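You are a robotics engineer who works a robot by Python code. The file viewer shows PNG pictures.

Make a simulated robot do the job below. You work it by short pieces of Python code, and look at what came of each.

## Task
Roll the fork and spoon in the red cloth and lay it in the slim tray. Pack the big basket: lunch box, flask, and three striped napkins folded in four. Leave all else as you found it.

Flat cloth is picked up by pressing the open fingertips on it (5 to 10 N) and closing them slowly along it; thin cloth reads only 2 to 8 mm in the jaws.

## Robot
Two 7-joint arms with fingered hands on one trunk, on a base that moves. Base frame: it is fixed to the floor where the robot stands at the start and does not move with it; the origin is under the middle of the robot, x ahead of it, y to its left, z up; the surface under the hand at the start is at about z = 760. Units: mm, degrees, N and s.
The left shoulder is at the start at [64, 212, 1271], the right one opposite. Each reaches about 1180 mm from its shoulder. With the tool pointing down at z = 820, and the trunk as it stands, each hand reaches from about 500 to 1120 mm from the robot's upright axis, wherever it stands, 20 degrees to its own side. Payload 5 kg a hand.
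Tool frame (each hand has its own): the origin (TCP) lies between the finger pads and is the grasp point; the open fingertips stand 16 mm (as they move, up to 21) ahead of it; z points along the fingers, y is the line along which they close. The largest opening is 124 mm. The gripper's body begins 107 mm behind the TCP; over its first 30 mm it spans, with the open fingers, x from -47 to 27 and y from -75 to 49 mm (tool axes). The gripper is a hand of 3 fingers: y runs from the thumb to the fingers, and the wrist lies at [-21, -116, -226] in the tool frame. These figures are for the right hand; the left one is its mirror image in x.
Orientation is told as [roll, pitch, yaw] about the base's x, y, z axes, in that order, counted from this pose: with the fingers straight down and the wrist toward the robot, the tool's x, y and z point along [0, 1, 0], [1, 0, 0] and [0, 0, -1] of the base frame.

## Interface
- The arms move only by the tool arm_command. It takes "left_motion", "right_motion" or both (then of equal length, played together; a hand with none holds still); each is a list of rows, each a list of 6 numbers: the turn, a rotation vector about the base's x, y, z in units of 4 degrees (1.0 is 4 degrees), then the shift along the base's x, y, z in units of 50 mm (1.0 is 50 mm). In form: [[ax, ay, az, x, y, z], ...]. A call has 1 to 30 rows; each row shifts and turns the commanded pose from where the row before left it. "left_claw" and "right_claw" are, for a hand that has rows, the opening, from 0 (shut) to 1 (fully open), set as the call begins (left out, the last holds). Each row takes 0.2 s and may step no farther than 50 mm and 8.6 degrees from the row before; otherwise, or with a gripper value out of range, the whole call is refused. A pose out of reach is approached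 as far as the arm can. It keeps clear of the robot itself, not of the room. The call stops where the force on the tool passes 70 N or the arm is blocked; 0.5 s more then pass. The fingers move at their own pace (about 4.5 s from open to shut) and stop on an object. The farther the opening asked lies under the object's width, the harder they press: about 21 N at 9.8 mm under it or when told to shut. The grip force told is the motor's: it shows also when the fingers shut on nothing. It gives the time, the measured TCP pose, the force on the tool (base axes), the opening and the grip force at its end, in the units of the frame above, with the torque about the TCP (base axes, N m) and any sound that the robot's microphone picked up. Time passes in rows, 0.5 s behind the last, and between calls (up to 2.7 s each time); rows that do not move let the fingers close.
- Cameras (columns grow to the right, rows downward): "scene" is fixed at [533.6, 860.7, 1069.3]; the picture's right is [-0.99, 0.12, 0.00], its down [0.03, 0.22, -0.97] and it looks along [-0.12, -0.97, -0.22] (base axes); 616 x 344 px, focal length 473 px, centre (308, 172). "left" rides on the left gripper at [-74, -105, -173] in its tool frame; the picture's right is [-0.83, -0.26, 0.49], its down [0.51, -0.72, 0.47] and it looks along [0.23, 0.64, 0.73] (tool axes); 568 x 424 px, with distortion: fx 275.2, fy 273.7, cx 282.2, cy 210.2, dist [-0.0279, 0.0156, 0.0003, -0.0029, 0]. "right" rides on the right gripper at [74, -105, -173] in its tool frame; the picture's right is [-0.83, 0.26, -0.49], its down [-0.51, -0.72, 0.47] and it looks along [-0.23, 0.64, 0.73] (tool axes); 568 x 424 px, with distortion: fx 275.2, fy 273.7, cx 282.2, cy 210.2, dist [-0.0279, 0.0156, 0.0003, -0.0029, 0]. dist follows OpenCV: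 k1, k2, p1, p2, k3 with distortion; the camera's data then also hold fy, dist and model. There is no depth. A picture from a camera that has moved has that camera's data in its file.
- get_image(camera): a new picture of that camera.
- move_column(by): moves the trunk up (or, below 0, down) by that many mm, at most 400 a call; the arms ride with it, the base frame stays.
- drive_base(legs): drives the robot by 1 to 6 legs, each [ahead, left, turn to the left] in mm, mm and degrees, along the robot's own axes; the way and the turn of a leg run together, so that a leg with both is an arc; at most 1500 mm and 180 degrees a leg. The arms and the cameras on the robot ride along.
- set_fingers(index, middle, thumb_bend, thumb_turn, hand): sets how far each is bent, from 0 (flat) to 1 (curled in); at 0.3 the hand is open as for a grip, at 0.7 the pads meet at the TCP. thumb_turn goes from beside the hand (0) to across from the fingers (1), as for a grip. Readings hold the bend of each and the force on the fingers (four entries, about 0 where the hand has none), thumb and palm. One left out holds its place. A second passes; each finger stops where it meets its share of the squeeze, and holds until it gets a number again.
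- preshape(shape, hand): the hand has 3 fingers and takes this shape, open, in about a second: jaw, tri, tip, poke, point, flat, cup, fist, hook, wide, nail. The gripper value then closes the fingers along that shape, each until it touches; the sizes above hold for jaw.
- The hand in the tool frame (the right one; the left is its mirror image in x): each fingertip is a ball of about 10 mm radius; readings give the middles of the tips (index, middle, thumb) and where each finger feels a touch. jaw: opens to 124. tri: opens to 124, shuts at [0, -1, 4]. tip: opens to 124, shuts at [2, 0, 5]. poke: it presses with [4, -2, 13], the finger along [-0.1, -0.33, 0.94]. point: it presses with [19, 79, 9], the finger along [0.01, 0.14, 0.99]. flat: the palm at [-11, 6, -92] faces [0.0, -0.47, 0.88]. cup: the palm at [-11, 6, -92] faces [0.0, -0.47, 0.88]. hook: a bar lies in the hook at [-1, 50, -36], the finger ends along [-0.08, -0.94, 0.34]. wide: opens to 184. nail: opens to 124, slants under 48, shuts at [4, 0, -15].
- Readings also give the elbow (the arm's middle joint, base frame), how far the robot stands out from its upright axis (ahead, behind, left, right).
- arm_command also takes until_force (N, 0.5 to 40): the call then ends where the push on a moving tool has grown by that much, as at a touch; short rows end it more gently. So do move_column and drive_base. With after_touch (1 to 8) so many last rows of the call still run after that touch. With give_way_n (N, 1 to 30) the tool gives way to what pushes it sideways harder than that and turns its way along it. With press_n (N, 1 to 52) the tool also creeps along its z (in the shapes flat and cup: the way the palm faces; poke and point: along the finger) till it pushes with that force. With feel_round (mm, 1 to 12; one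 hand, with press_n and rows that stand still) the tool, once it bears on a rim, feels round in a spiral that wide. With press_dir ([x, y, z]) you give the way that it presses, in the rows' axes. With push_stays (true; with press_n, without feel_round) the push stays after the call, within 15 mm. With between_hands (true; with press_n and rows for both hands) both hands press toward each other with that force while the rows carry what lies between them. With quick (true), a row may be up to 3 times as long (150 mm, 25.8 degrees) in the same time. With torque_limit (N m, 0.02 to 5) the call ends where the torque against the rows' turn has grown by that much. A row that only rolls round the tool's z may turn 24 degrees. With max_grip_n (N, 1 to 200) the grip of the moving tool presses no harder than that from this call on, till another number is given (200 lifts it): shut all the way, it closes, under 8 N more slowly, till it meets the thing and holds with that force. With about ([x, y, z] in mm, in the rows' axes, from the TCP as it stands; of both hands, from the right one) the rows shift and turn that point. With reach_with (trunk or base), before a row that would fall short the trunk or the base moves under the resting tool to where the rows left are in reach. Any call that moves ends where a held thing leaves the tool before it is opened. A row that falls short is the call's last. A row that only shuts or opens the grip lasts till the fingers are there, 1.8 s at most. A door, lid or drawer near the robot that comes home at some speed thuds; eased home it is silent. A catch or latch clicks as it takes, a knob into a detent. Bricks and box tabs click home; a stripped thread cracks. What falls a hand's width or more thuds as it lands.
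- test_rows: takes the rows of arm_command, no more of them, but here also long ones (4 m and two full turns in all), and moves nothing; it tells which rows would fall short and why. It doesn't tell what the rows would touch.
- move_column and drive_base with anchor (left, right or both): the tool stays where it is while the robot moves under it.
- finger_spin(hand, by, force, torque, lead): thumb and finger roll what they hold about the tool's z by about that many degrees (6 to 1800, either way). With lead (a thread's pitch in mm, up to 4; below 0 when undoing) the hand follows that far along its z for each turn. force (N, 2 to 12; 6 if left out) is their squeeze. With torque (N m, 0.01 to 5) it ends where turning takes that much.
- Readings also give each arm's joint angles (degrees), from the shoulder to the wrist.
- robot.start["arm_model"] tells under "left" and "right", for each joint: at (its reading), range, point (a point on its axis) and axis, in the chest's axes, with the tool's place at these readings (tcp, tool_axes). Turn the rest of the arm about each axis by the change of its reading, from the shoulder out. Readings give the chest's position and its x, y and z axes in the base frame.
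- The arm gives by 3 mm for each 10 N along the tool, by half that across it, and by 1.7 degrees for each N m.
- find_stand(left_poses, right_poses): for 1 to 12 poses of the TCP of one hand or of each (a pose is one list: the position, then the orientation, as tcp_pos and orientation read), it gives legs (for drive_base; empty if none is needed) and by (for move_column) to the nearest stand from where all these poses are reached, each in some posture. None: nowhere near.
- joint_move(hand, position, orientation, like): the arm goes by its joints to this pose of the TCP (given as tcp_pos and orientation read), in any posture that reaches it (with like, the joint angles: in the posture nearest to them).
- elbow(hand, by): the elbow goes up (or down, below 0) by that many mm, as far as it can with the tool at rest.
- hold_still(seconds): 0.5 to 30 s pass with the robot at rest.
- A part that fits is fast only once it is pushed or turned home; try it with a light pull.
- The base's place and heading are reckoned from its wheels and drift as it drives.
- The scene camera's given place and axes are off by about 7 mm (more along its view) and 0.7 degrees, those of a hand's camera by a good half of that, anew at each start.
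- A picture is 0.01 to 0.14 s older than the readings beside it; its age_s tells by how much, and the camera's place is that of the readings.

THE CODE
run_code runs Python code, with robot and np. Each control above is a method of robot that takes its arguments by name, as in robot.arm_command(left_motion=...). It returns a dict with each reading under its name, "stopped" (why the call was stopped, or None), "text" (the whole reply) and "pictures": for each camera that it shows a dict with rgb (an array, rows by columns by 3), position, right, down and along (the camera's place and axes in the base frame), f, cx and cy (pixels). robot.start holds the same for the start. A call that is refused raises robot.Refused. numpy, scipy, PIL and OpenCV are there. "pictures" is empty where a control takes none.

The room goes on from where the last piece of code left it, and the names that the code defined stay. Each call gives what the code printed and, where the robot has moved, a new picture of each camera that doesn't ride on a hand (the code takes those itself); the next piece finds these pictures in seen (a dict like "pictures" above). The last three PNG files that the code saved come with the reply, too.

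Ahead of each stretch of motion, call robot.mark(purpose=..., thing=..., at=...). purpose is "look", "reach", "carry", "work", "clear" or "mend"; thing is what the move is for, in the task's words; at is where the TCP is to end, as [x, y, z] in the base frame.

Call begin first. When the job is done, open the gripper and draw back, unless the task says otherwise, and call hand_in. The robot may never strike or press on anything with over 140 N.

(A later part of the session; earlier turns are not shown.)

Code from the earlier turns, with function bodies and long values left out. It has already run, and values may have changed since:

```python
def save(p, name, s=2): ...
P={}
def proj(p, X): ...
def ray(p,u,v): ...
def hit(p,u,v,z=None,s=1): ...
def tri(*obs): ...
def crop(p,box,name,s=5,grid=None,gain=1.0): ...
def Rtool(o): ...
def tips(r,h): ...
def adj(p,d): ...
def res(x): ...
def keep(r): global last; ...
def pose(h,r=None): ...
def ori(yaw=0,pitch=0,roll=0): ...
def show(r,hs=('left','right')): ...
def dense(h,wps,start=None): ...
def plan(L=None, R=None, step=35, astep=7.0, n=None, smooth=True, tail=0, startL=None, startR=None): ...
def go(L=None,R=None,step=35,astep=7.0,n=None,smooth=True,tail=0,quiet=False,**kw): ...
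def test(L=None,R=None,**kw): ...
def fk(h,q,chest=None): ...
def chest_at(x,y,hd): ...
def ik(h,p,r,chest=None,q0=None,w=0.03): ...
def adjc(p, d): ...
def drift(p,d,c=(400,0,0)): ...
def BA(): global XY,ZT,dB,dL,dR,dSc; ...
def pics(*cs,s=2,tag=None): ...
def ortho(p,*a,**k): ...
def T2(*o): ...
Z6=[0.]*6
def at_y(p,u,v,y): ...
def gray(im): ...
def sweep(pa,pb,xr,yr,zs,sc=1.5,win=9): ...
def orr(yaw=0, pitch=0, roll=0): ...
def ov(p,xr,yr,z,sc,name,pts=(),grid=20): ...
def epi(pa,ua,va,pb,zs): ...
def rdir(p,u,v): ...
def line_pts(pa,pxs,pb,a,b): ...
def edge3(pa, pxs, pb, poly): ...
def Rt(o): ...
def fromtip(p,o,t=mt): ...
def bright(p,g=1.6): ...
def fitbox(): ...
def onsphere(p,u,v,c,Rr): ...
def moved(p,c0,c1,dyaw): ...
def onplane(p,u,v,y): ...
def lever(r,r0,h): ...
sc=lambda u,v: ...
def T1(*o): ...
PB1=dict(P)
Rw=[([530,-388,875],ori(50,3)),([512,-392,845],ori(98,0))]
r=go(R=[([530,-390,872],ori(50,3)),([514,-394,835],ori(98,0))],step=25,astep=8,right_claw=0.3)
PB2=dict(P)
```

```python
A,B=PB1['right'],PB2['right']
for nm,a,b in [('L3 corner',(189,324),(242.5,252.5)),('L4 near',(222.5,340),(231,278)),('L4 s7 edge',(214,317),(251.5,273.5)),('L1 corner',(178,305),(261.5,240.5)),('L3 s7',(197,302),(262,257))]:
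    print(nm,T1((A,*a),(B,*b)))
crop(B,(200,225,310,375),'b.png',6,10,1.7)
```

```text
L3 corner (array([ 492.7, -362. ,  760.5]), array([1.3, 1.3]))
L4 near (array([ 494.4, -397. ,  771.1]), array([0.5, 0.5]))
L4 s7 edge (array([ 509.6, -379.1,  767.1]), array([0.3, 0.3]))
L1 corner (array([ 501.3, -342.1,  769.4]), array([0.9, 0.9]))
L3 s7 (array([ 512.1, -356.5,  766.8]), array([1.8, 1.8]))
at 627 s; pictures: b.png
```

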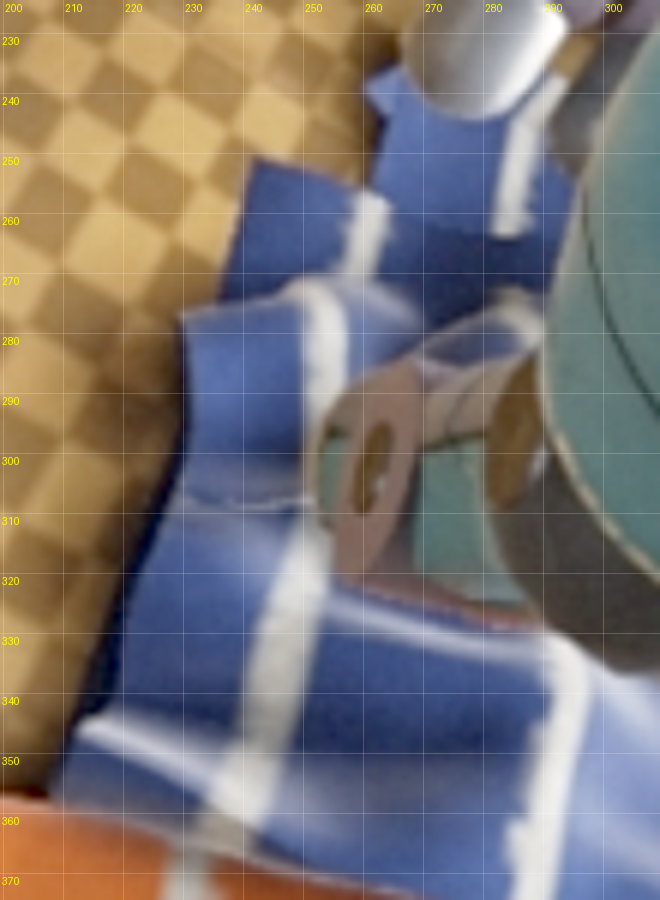

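```python
robot.mark(purpose='mend',thing='blue striped napkin',at=[513,-402,781])
r0=go(R=[([513,-402,789],ori(98,0))],step=16,tail=1)
r=keep(robot.arm_command(right_motion=[[0,0,0,0,0,-0.06]]*2+[Z6]*3,press_n=3.5)); show(r,['right']); print(lever(r,r0,'right'))
r=keep(robot.arm_command(right_motion=[Z6]*9,right_claw=0,press_n=3.5)); show(r,['right'])
pics('right',s=0); crop(P['right'],(150,170,370,400),'b.png',4,10,1.7)
```

```text
t 627.7 stopped: None base [-66.3, -108.0, 4.1]
  right [512.7, -401.7, 788.7] [0.2, 0.2, 97.9] F [0.4, 0.8, 0.5] w 36.9 grip 0.1 ff [0.1, 0.0, 0.0, 0.1, 0.0, 0.1] 
     q [111.8, 68.6, -119.4, 103.1, 124.8, -46.3, -83.8] elb [244.9, -735.9, 1244.0]
t 629.0 stopped: None base [-66.3, -108.0, 4.1]
  right [512.8, -401.8, 782.4] [0.1, 0.1, 97.9] F [1.0, 0.5, 4.8] w 38.0 grip 0.1 ff [0.0, 0.0, 0.1, 0.1, 0.0, 0.0] 
     q [110.9, 68.4, -119.1, 102.7, 125.0, -45.8, -84.5] elb [245.9, -735.0, 1241.1]
(array([ 2., 33.]), np.float64(4.3))
t 633.0 stopped: None base [-66.3, -108.0, 4.1]
  right [512.6, -401.5, 784.1] [0.2, 0.2, 97.9] F [0.4, 0.8, 3.6] w 0.0 grip 20.8 ff [0.0, 0.0, 0.1, 0.0, 0.0, 0.0] 
     q [111.1, 68.4, -119.1, 102.8, 124.7, -46.0, -84.0] elb [245.9, -735.1, 1241.9]
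at 633 s; pictures: scene, b.png
```

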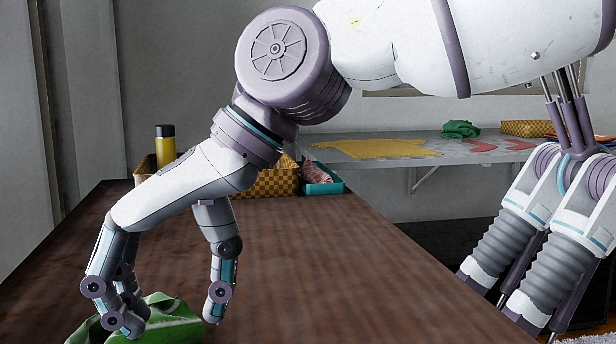

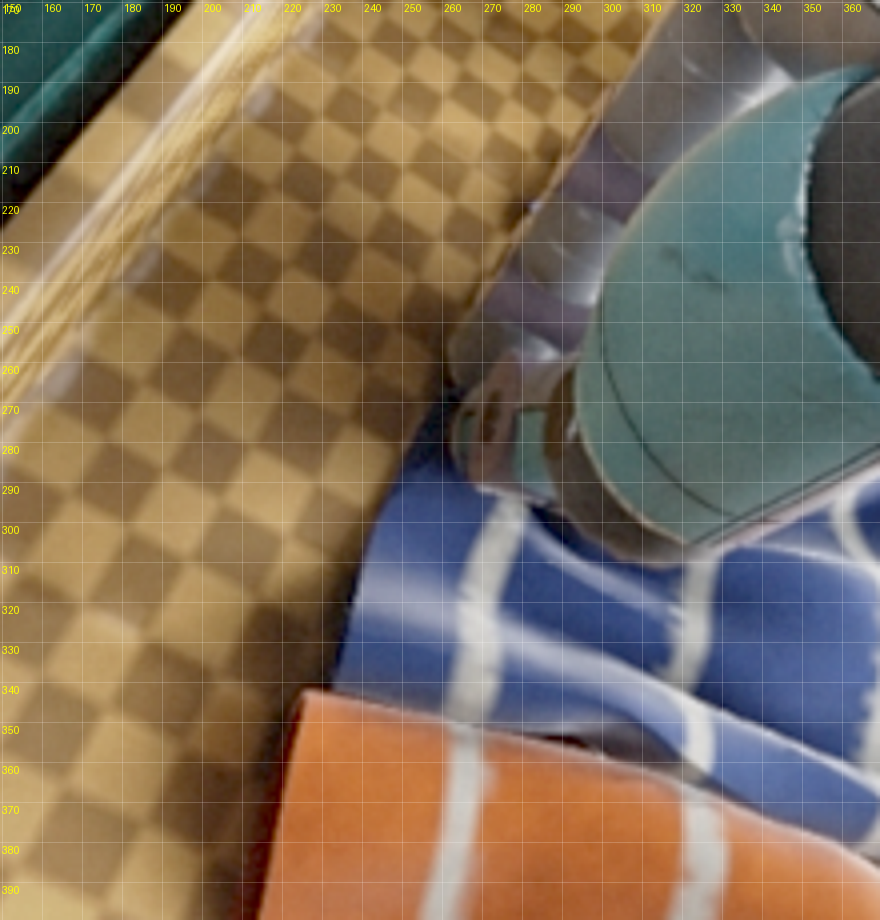

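```python
robot.mark(purpose='mend',thing='blue striped napkin',at=[508,-368,815])
r=go(R=[([512,-400,797],ori(98,-3)),([508,-370,815],ori(98,-18))],step=9,astep=4)
pics('right',s=2); crop(P['right'],(170,190,390,420),'b.png',4,10,1.7)
```

```text
t 634.6 stopped: None base [-66.3, -108.0, 4.1]
  right [508.7, -371.0, 814.4] [-0.2, -17.9, 98.5] F [1.1, 0.5, 0.5] w 0.0 grip 20.8 ff [0.1, 0.1, 0.1, 0.1, 0.1, 0.0] 
     q [102.0, 70.4, -109.3, 99.1, 146.8, -51.7, -102.8] elb [228.0, -743.0, 1217.9]
at 635 s; pictures: scene, right.png, b.png
```

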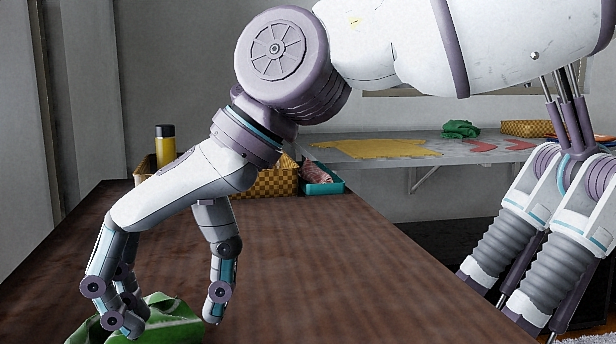

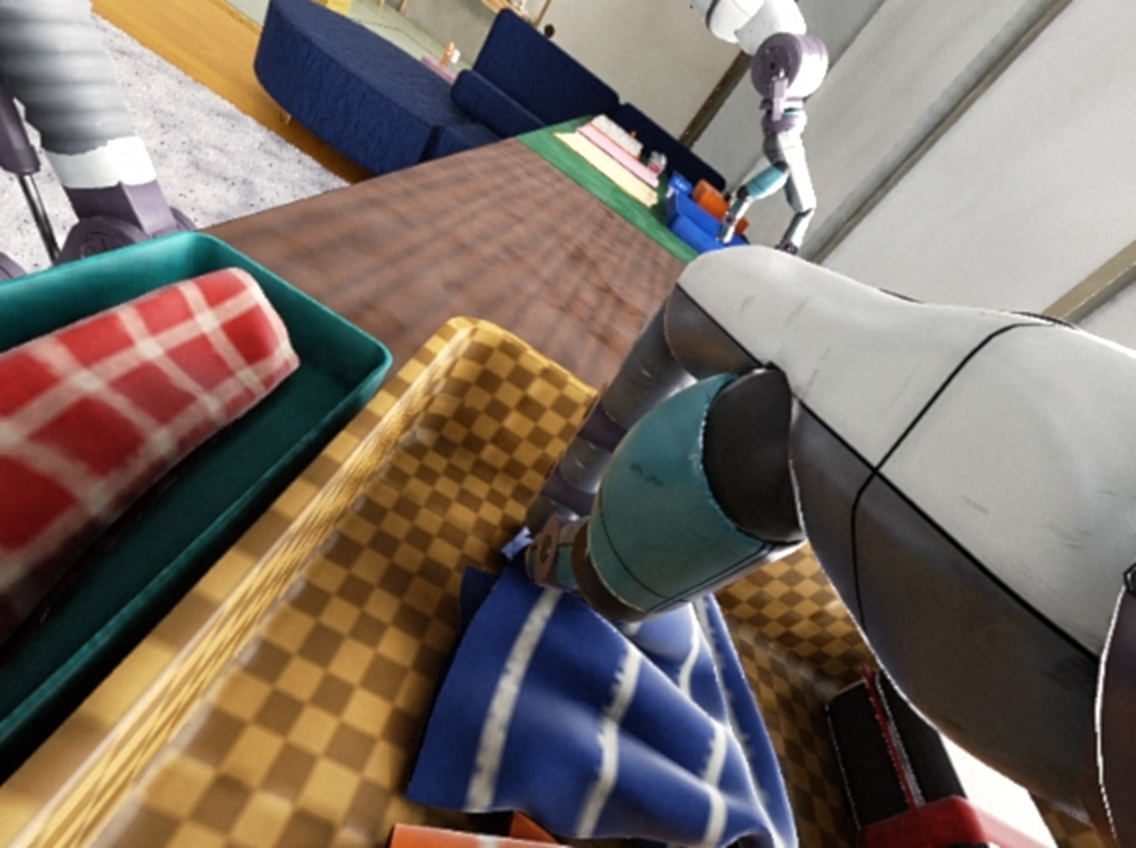

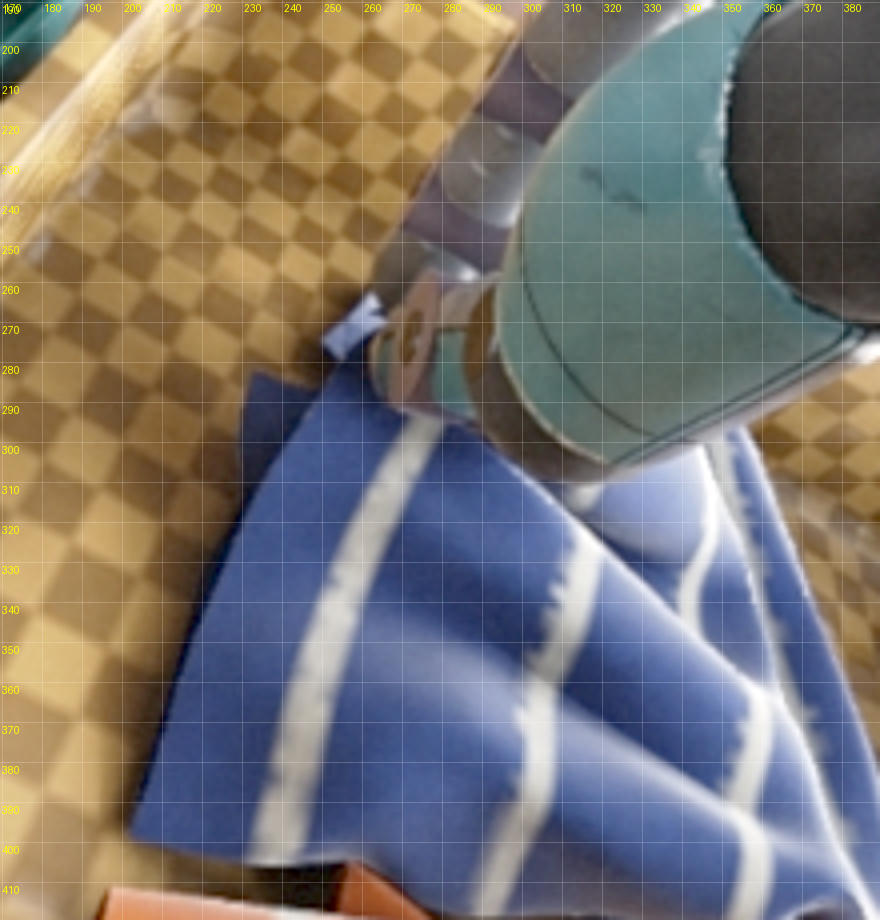

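```python
p=P['right']
print(hit(p,232,283,765).round(),hit(p,202,398,770).round(),hit(p,236,405,770).round(),hit(p,255,272,812).round())
print(tips(r,'right').round())
```

```text
[ 488. -369.  765.] [ 504. -457.  770.] [ 526. -451.  770.] [ 491. -391.  812.]
[[ 503. -366.  811.]
 [ 524. -363.  811.]
 [ 513. -379.  808.]]
at 635 s; pictures: none, as the robot has not moved
```

```python
robot.mark(purpose='mend',thing='blue striped napkin',at=[506,-347,789])
r=go(R=[([507,-352,806],ori(98,-25)),([506,-344,795],ori(98,-27)),([506,-347,788],ori(98,-27))],step=8,astep=4,until_force=6)
if not r['stopped']:
    robot.mark(purpose='clear',thing='blue striped napkin',at=[520,-385,880])
    r=go(R=[([506,-349,790],ori(98,-27)),([506,-351,793],ori(98,-27)),([506,-353,803],ori(98,-27))],n=5,right_claw=0.16)
    r=go(R=[([506,-362,835],ori(96,-20)),([510,-385,885],ori(60,-8)),([520,-390,905],ori(20,0))],step=22,astep=8)
pics('right',s=2); ov(P['right'],(440,700),(-620,-280),772,3,'a.png')
```

```text
t 636.8 stopped: None base [-66.3, -108.0, 4.1]
  right [505.3, -346.2, 788.5] [-0.2, -27.1, 97.8] F [0.1, 0.1, 0.2] w 0.0 grip 21.4 ff [0.1, 0.0, 0.0, 0.0, 0.0, 0.1] 
     q [87.6, 68.2, -97.6, 94.5, 154.7, -54.4, -111.3] elb [228.1, -734.1, 1172.0]
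t 638.2 stopped: None base [-66.3, -108.0, 4.1]
  right [505.7, -353.2, 803.0] [0.3, -27.2, 98.1] F [-0.2, -0.3, -0.2] w 20.8 grip 0.1 ff [0.0, 0.0, 0.1, 0.0, 0.0, 0.0] 
     q [85.9, 69.2, -93.5, 94.9, 152.6, -56.6, -108.6] elb [220.1, -737.8, 1171.2]
t 641.0 stopped: None base [-66.3, -108.0, 4.1]
  right [521.0, -389.4, 904.4] [0.1, -0.1, 19.6] F [-0.8, -0.2, -0.8] w 20.8 grip 0.1 ff [0.0, 0.0, 0.0, 0.1, 0.0, 0.1] 
     q [103.5, 81.9, -99.1, 130.6, 47.5, -47.9, 49.2] elb [145.1, -778.0, 1245.0]
at 641 s; pictures: scene, right.png, a.png
```

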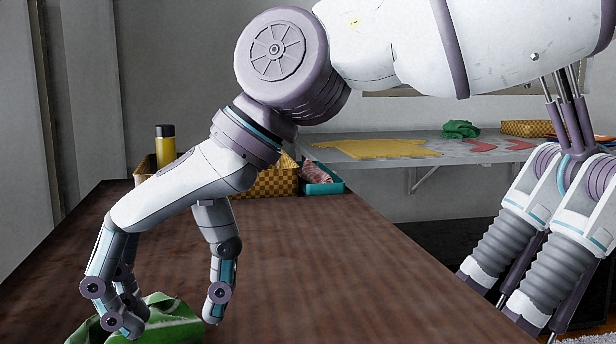

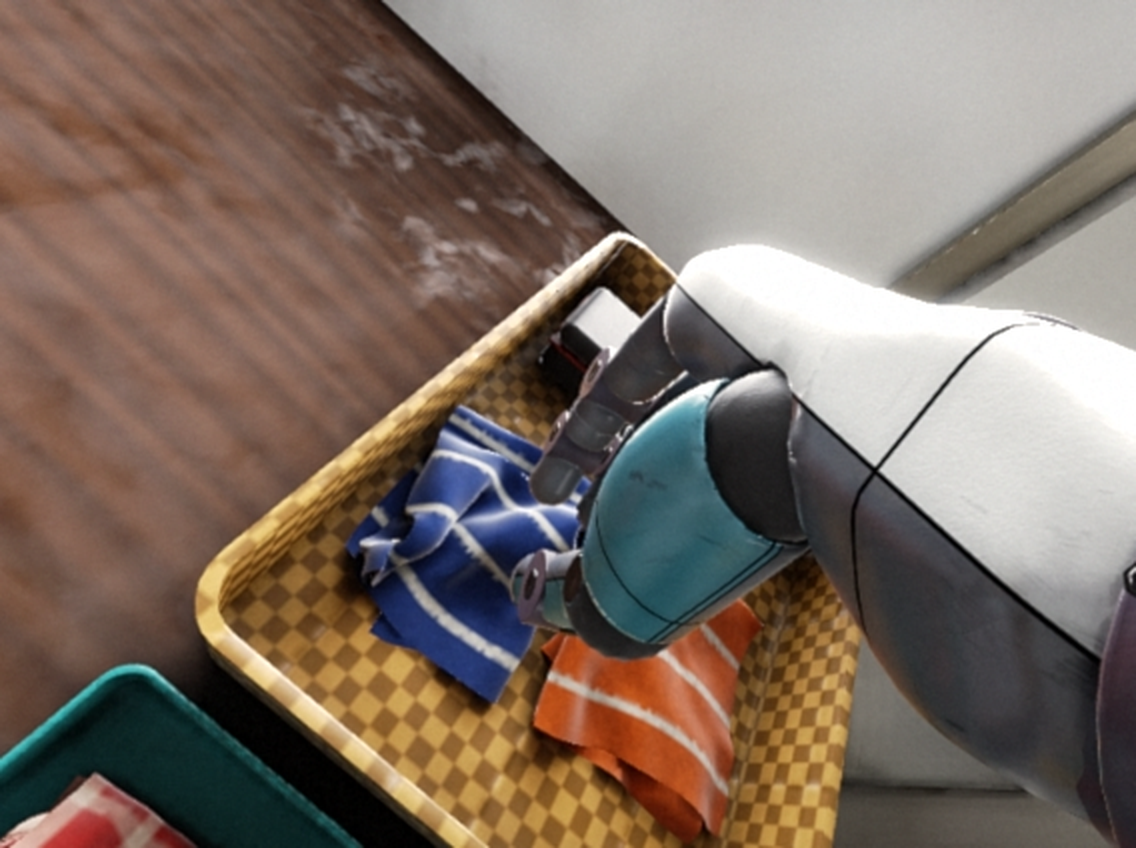

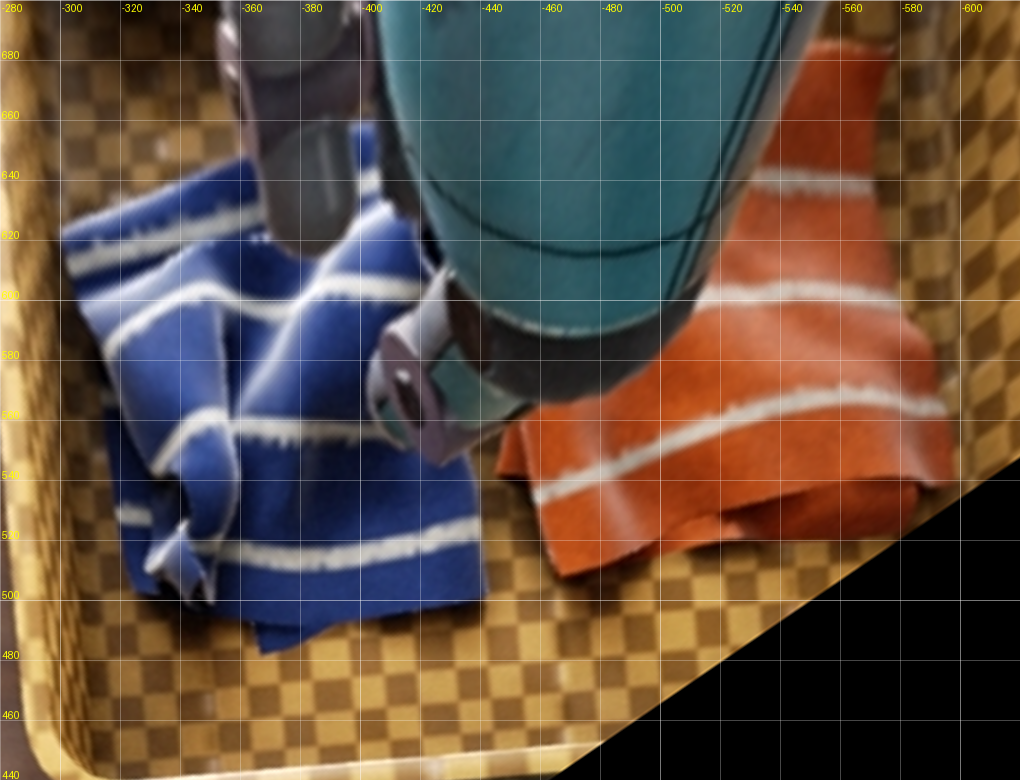

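```python
robot.mark(purpose='reach',thing='green striped napkin',at=[634,418,780])
r0=go(L=[([632,419,815],ori(0,-0.4)),([634,418,789],ori(0,-0.4))],R=[([540,-330,960],ori(12,0,10)),([560,-180,985],ori(5,0,30))],step=30,astep=7,tail=1,left_claw=0.36,right_claw=0.3)
r=keep(robot.arm_command(left_motion=[[0,0,0,0,0,-0.07]]*2+[Z6]*3,press_n=6)); show(r,['left']); print(lever(r,r0,'left'))
r=keep(robot.arm_command(left_motion=[Z6]*10,left_claw=0,press_n=6)); show(r,['left'])
pics('left','right',s=2)
```

```text
t 643.4 stopped: None base [-66.3, -108.1, 4.1]
  left [633.6, 417.9, 789.2] [0.2, -0.5, -0.1] F [-0.1, -0.5, 0.3] w 45.2 grip 0.1 ff [0.0, 0.0, 0.1, 0.1, 0.0, 0.0] 
     q [97.5, 69.7, -100.0, 93.5, 56.4, -31.8, 39.5] elb [133.9, 553.0, 1207.1]
  right [558.8, -180.3, 985.2] [29.8, -0.1, 5.4] F [-0.3, -0.2, -0.6] w 35.6 grip 0.0 ff [0.0, 0.0, 0.0, 0.0, 0.1, 0.1] 
     q [103.0, 65.2, -91.6, 129.8, 47.9, -46.4, 88.2] elb [268.8, -718.9, 1224.0]
t 644.6 stopped: None base [-66.3, -108.0, 4.1]
  left [633.7, 418.0, 778.7] [0.2, -0.5, -0.1] F [-0.9, -0.2, 6.4] w 45.2 grip 0.0 ff [0.4, 0.0, 0.0, 0.0, 3.5, 0.1] 
     q [96.4, 69.1, -99.8, 92.5, 55.7, -30.9, 40.0] elb [136.9, 551.1, 1201.9]
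(array([ -8., -15.]), np.float64(6.1))
t 649.2 stopped: None base [-66.3, -108.0, 4.1]
  left [634.0, 417.5, 779.2] [0.2, -0.5, -0.1] F [-0.2, -0.7, 5.6] w 0.0 grip 20.3 ff [0.0, 0.1, 0.0, 0.0, 3.8, 0.0] 
     q [96.3, 69.1, -99.7, 92.5, 55.7, -31.0, 40.0] elb [136.9, 551.1, 1201.9]
at 649 s; pictures: scene, left.png, right.png
```

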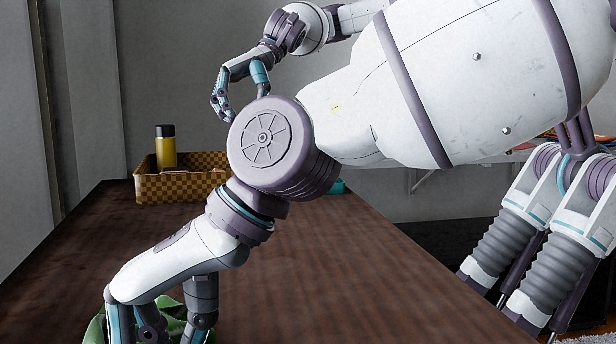

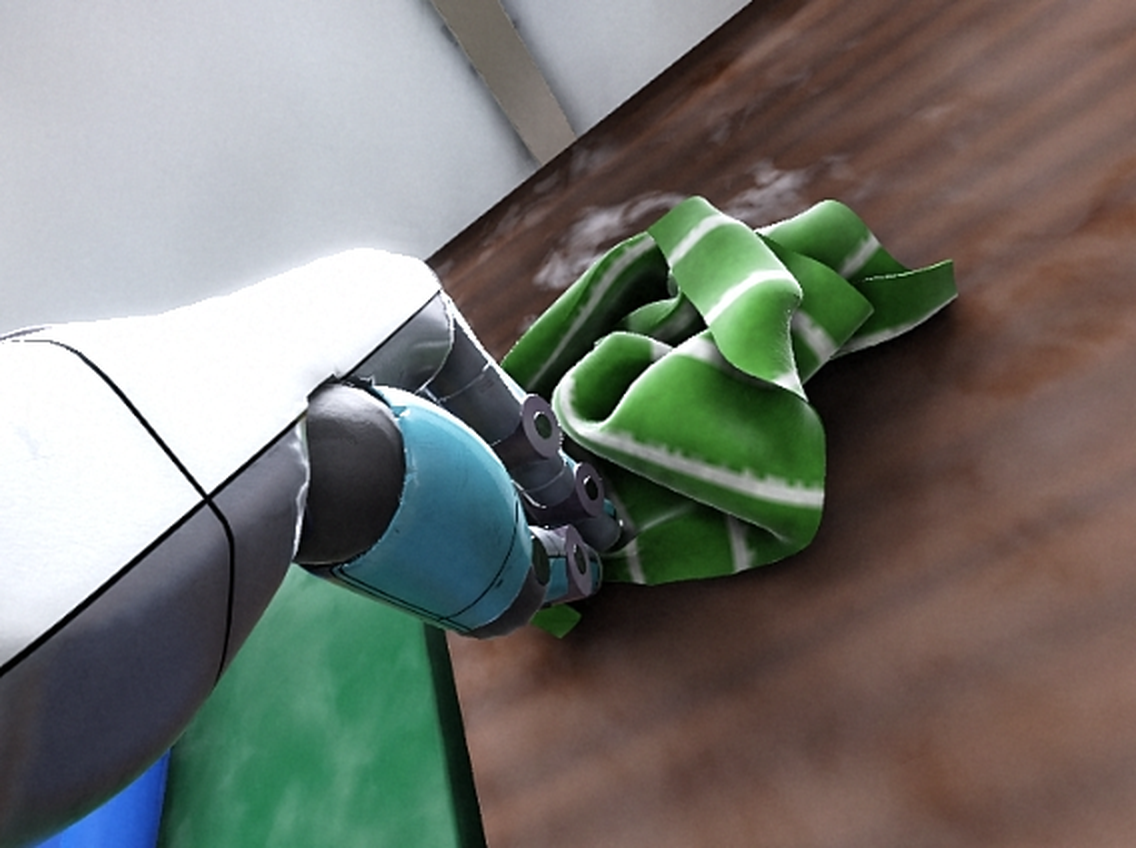

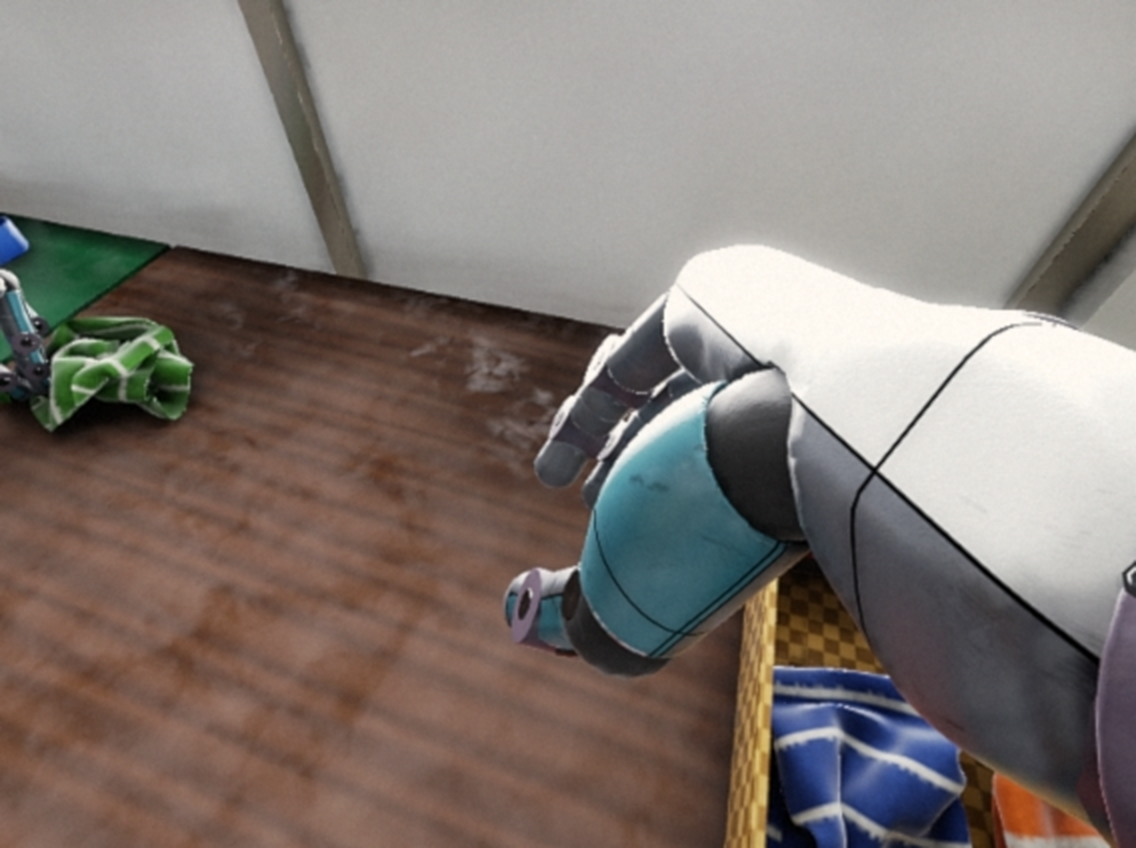

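```python
robot.mark(purpose='work',thing='green striped napkin',at=[610,230,1200])
r=go(L=[([634,416,800],ori(0,0)),([636,395,900],ori(0,0))],step=16)
if r['left_grip_force']>15:
    Lw=[([630,330,1080],ori(0,0)),([610,240,1200],ori(0,0))]
    Rw=[([570,-110,985],ori(3,0,45)),([590,-20,975],ori(0,0,62))]
    r=go(L=Lw,R=Rw,step=28)
pics('left','right','scene',s=2)
```

```text
t 651.2 stopped: None base [-66.3, -108.0, 4.1]
  left [634.9, 395.1, 896.5] [0.1, 0.3, -0.1] F [0.0, -0.1, 0.5] w 0.0 grip 21.2 ff [0.0, 0.0, 0.1, 0.1, 0.0, 0.0] 
     q [104.7, 72.7, -96.1, 100.7, 62.9, -43.4, 35.8] elb [117.9, 562.0, 1237.0]
Traceback (most recent call last):
  File "code245", line 3, in <module>
    if r['left_grip_force']>15:
       ~^^^^^^^^^^^^^^^^^^^
KeyError: 'left_grip_force'
at 651 s; pictures: scene
```

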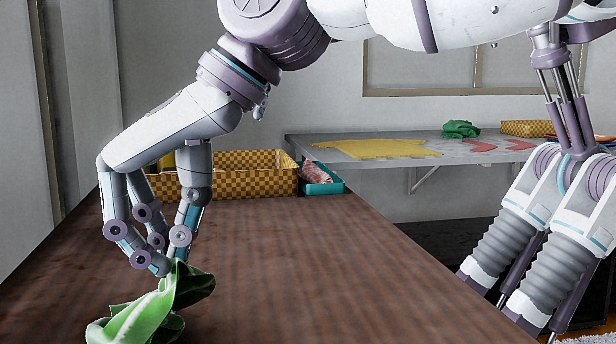

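```python
print([k for k in r if k.startswith('left')])
Lw=[([630,330,1080],ori(0,0)),([610,240,1200],ori(0,0))]
Rw=[([570,-110,985],ori(3,0,45)),([590,-20,975],ori(0,0,62))]
r=go(L=Lw,R=Rw,step=28)
pics('left','right','scene',s=2)
```

```text
['left_tcp_pos', 'left_orientation', 'left_contact_force', 'left_ft_torque', 'left_width', 'left_finger_force', 'left_shape', 'left_bend', 'left_finger forces', 'left_fingertips', 'left_joint angles', 'left_elbow', "left joints allow a turn about the tool's z of"]
t 654.8 stopped: None base [-66.3, -108.0, 4.1]
  left [610.2, 240.3, 1199.9] [0.2, 0.0, 0.1] F [0.2, -0.3, 0.2] w 0.0 grip 20.8 ff [0.1, 0.0, 0.0, 0.0, 0.0, 0.0] 
     q [126.1, 66.0, -84.4, 114.2, 75.0, -76.5, 45.6] elb [168.0, 542.0, 1321.1]
  right [589.8, -20.1, 974.8] [61.8, 0.4, -0.1] F [-0.3, -0.3, -0.7] w 35.6 grip 0.0 ff [0.0, 0.1, 0.1, 0.0, 0.1, 0.0] 
     q [79.0, 50.0, -76.3, 121.0, 19.2, -31.3, 121.8] elb [313.0, -641.0, 1083.8]
at 656 s; pictures: scene, left.png, right.png, scene.png
```

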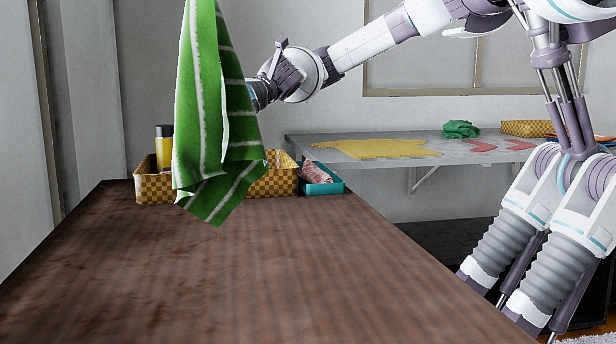

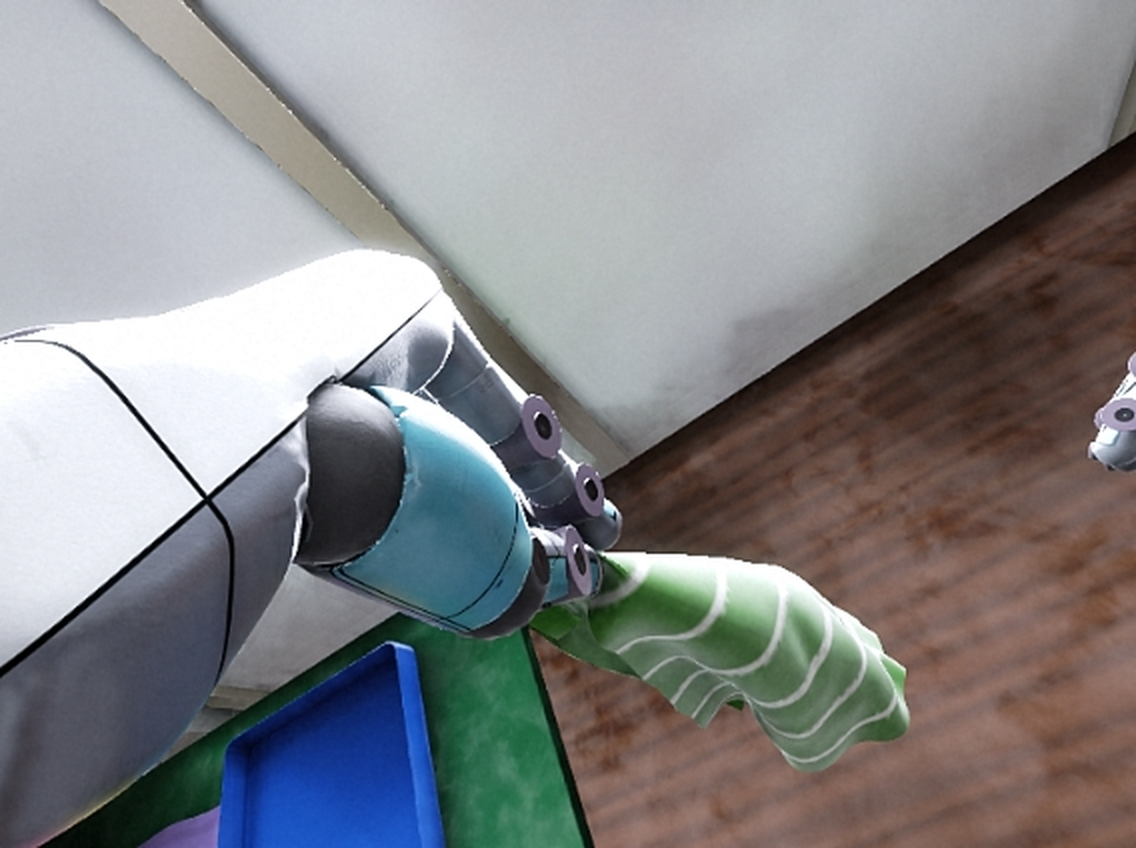

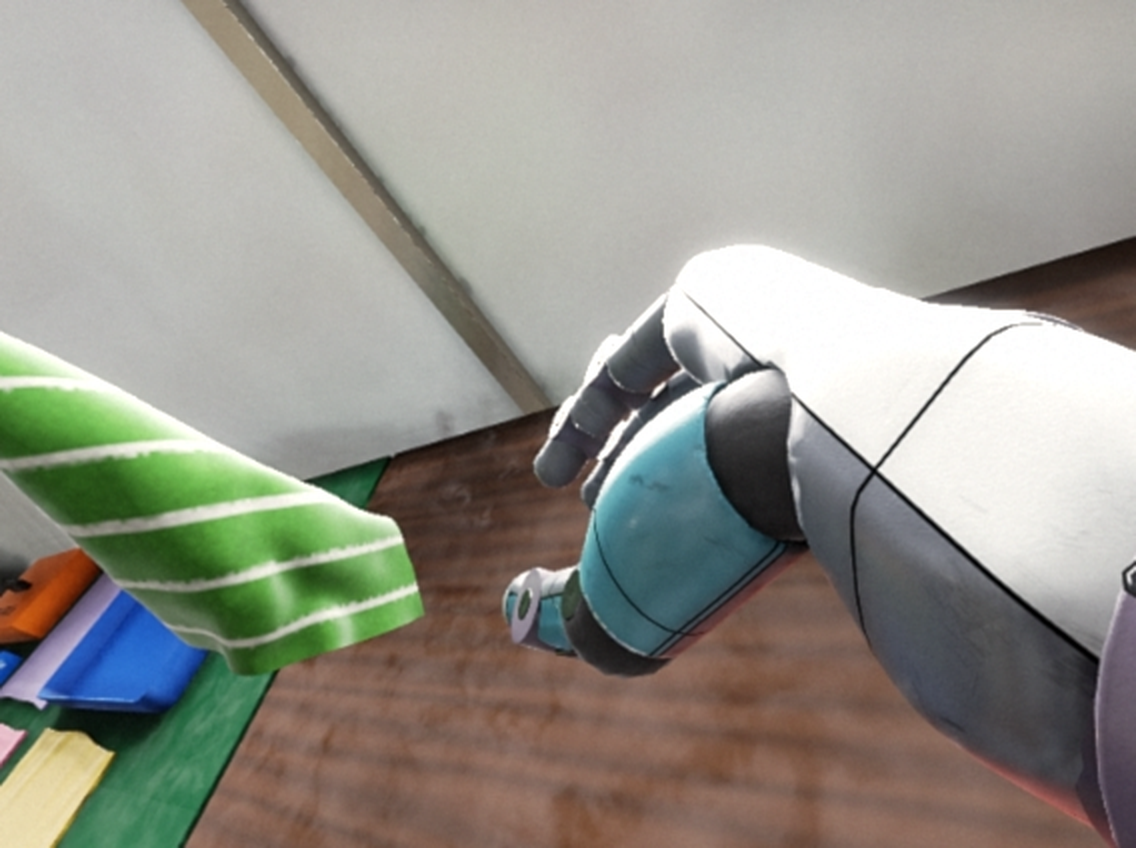

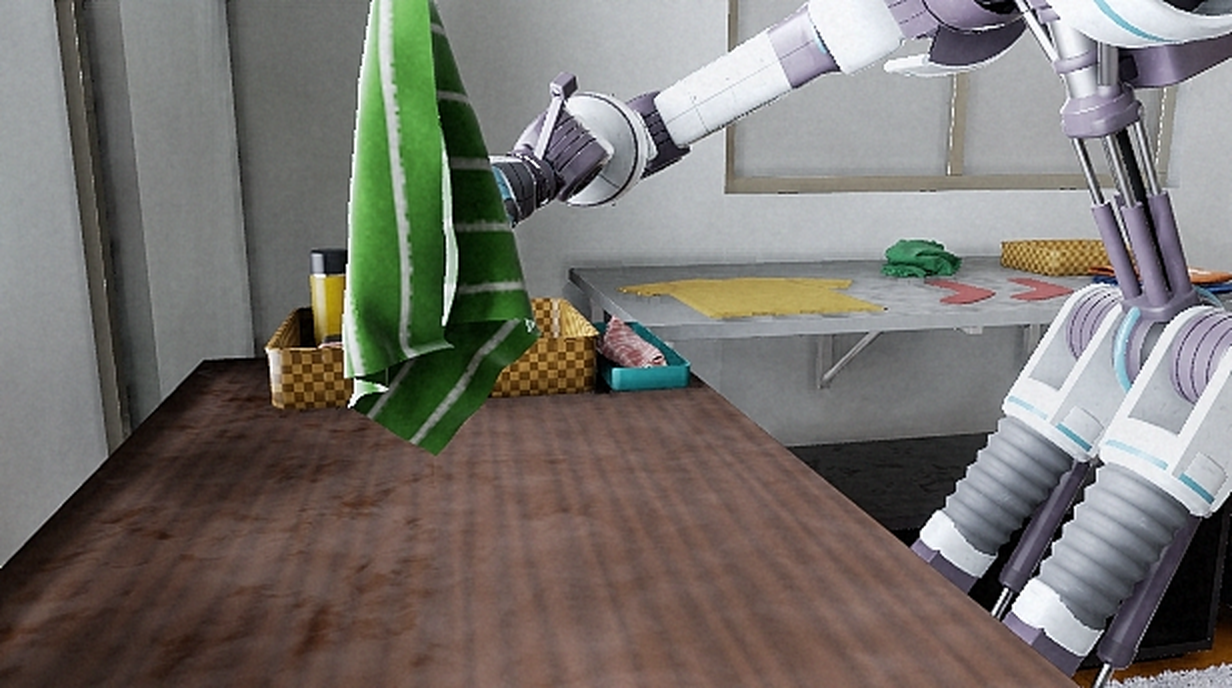

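```python
crop(P['scene'],(160,60,290,240),'c.png',6,10,1.5)
crop(P['left'],(255,260,465,395),'a.png',5,10,1.3)
print('C',T2((P['scene'],437,455),(P['right'],423,615)))
print('B?',T2((P['scene'],447,323),(P['left'],705,727)))
print('D?',T2((P['scene'],452,347),(P['left'],742,709)))
PG1=dict(P)
```

```text
C (array([604.9, 186.3, 852.2]), array([6.9, 6.9]))
B? (array([574.4, 280.5, 964.3]), array([7.7, 7.7]))
D? (array([575.9, 256.7, 944.5]), array([5., 5.]))
at 656 s; pictures: c.png, a.png
```

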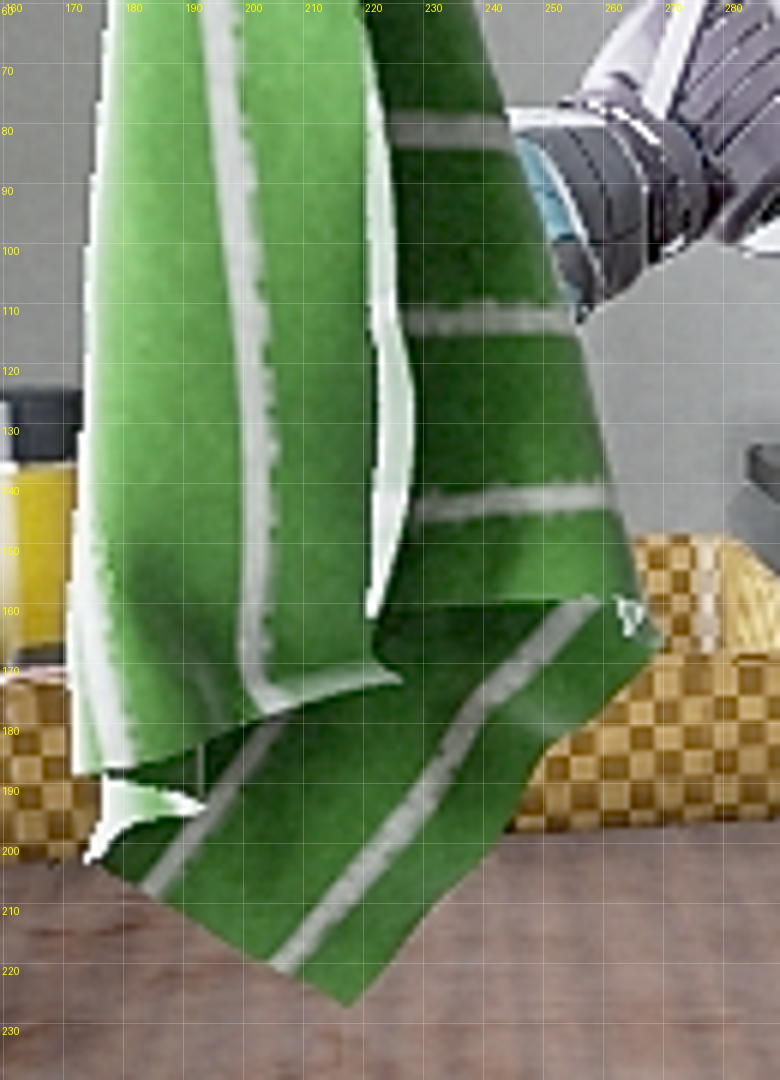

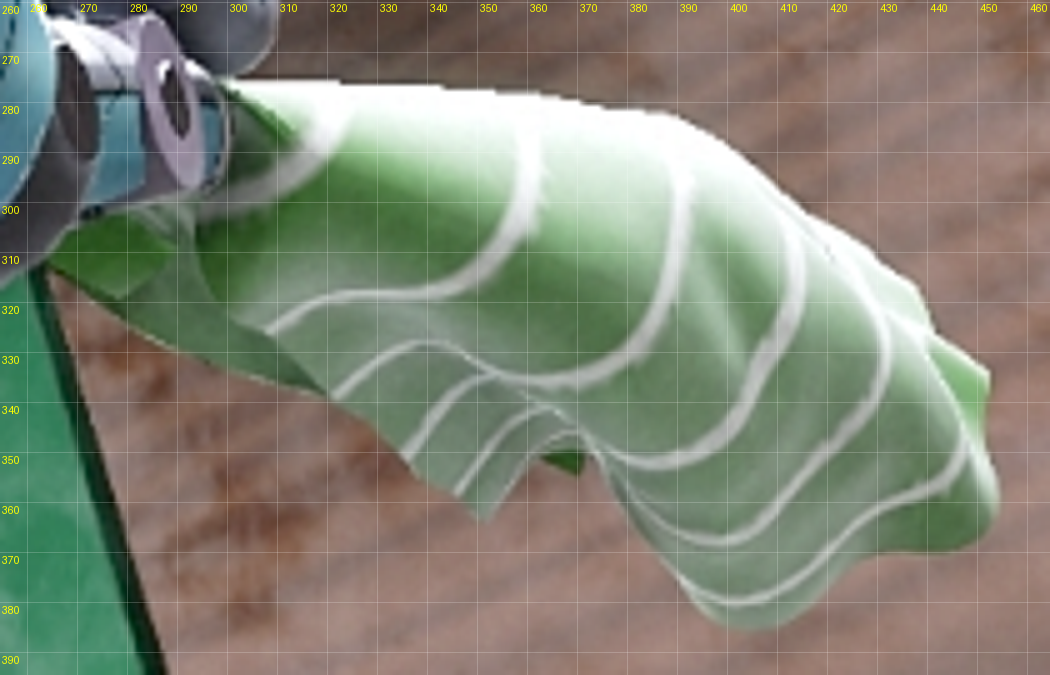

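```python
print(r["left joints allow a turn about the tool's z of"])
for th in (-150,-170,100,125):
    Lw=[([615,220,1215],ori(th/3,0)),([620,200,1230],ori(2*th/3,0)),([620,190,1240],ori(th,0))]
    print('--',th); t=test(Lw,None)
for yw in (25,10,-60,-80):
    print('-- R',yw); t=test(None,[([620,60,1000],ori(yw/2,0,72)),([640,130,1015],ori(yw,0,82))])
```

```text
[200.0, -140.0]
-- -150
18 rows: every row is in reach
left fingertips at the last pose, as now bent (base frame): [[613.0, 200.0, 1236.0], [627.0, 175.0, 1235.0], [630.0, 193.0, 1236.0]]
-- -170
21 rows: every row is in reach
left fingertips at the last pose, as now bent (base frame): [[617.0, 202.0, 1236.0], [621.0, 173.0, 1235.0], [631.0, 189.0, 1236.0]]
-- 100
12 rows: every row is in reach
left fingertips at the last pose, as now bent (base frame): [[633.0, 193.0, 1236.0], [604.0, 189.0, 1235.0], [620.0, 180.0, 1236.0]]
-- 125
15 rows: every row is in reach
left fingertips at the last pose, as now bent (base frame): [[631.0, 198.0, 1236.0], [606.0, 182.0, 1235.0], [625.0, 180.0, 1236.0]]
-- R 25
4 rows: every row is in reach
right fingertips at the last pose, as now bent (base frame): [[664.0, 148.0, 1022.0], [666.0, 145.0, 998.0], [613.0, 121.0, 1014.0]]
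-- R 10
4 rows: every row is in reach
right fingertips at the last pose, as now bent (base frame): [[667.0, 141.0, 1022.0], [669.0, 138.0, 998.0], [612.0, 128.0, 1014.0]]
-- R -60
8 rows: every row is in reach
right fingertips at the last pose, as now bent (base frame): [[660.0, 109.0, 1022.0], [658.0, 107.0, 998.0], [629.0, 157.0, 1014.0]]
-- R -80
10 rows: every row is in reach
right fingertips at the last pose, as now bent (base frame): [[652.0, 104.0, 1022.0], [649.0, 102.0, 998.0], [639.0, 159.0, 1014.0]]
at 659 s; pictures: scene
```

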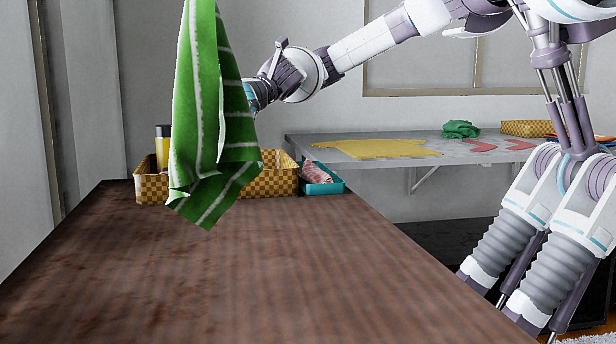

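```python
Lw=[([620,215,1215],ori(37,0)),([632,190,1230],ori(74,0)),([640,170,1240],ori(110,0))]
Rw=[([565,-5,990],ori(-22,0,70)),([535,35,1005],ori(-46,0,78)),([520,85,1015],ori(-70,0,85))]
test(Lw,Rw)
robot.mark(purpose='reach',thing='green striped napkin',at=[520,85,1015])
r=go(L=Lw,R=Rw,step=25,astep=5.5,tail=4)
pics('left','right','scene',s=2)
```

```text
14 rows: every row is in reach
left fingertips at the last pose, as now bent (base frame): [[652.0, 175.0, 1236.0], [625.0, 166.0, 1235.0], [642.0, 159.0, 1236.0]]
right fingertips at the last pose, as now bent (base frame): [[535.0, 61.0, 1022.0], [534.0, 59.0, 998.0], [514.0, 114.0, 1014.0]]
t 664.1 stopped: None base [-66.3, -108.0, 4.1]
  left [640.8, 169.1, 1240.0] [-0.3, 0.1, 110.2] F [0.3, -0.3, 1.4] w 0.0 grip 21.1 ff [0.0, 0.1, 0.0, 0.0, 0.0, 0.1] 
     q [151.4, 28.8, -121.7, 88.4, 105.5, -113.8, 151.6] elb [320.3, 334.0, 1516.1]
  right [521.3, 85.5, 1015.0] [85.2, -0.3, -70.1] F [-0.8, -0.4, -1.4] w 35.6 grip 0.1 ff [0.0, 0.1, 0.0, 0.0, 0.1, 0.0] 
     q [47.6, 1.8, -68.8, 113.0, -66.6, -101.4, 149.3] elb [209.3, -284.8, 834.9]
at 665 s; pictures: scene, left.png, right.png, scene.png
```

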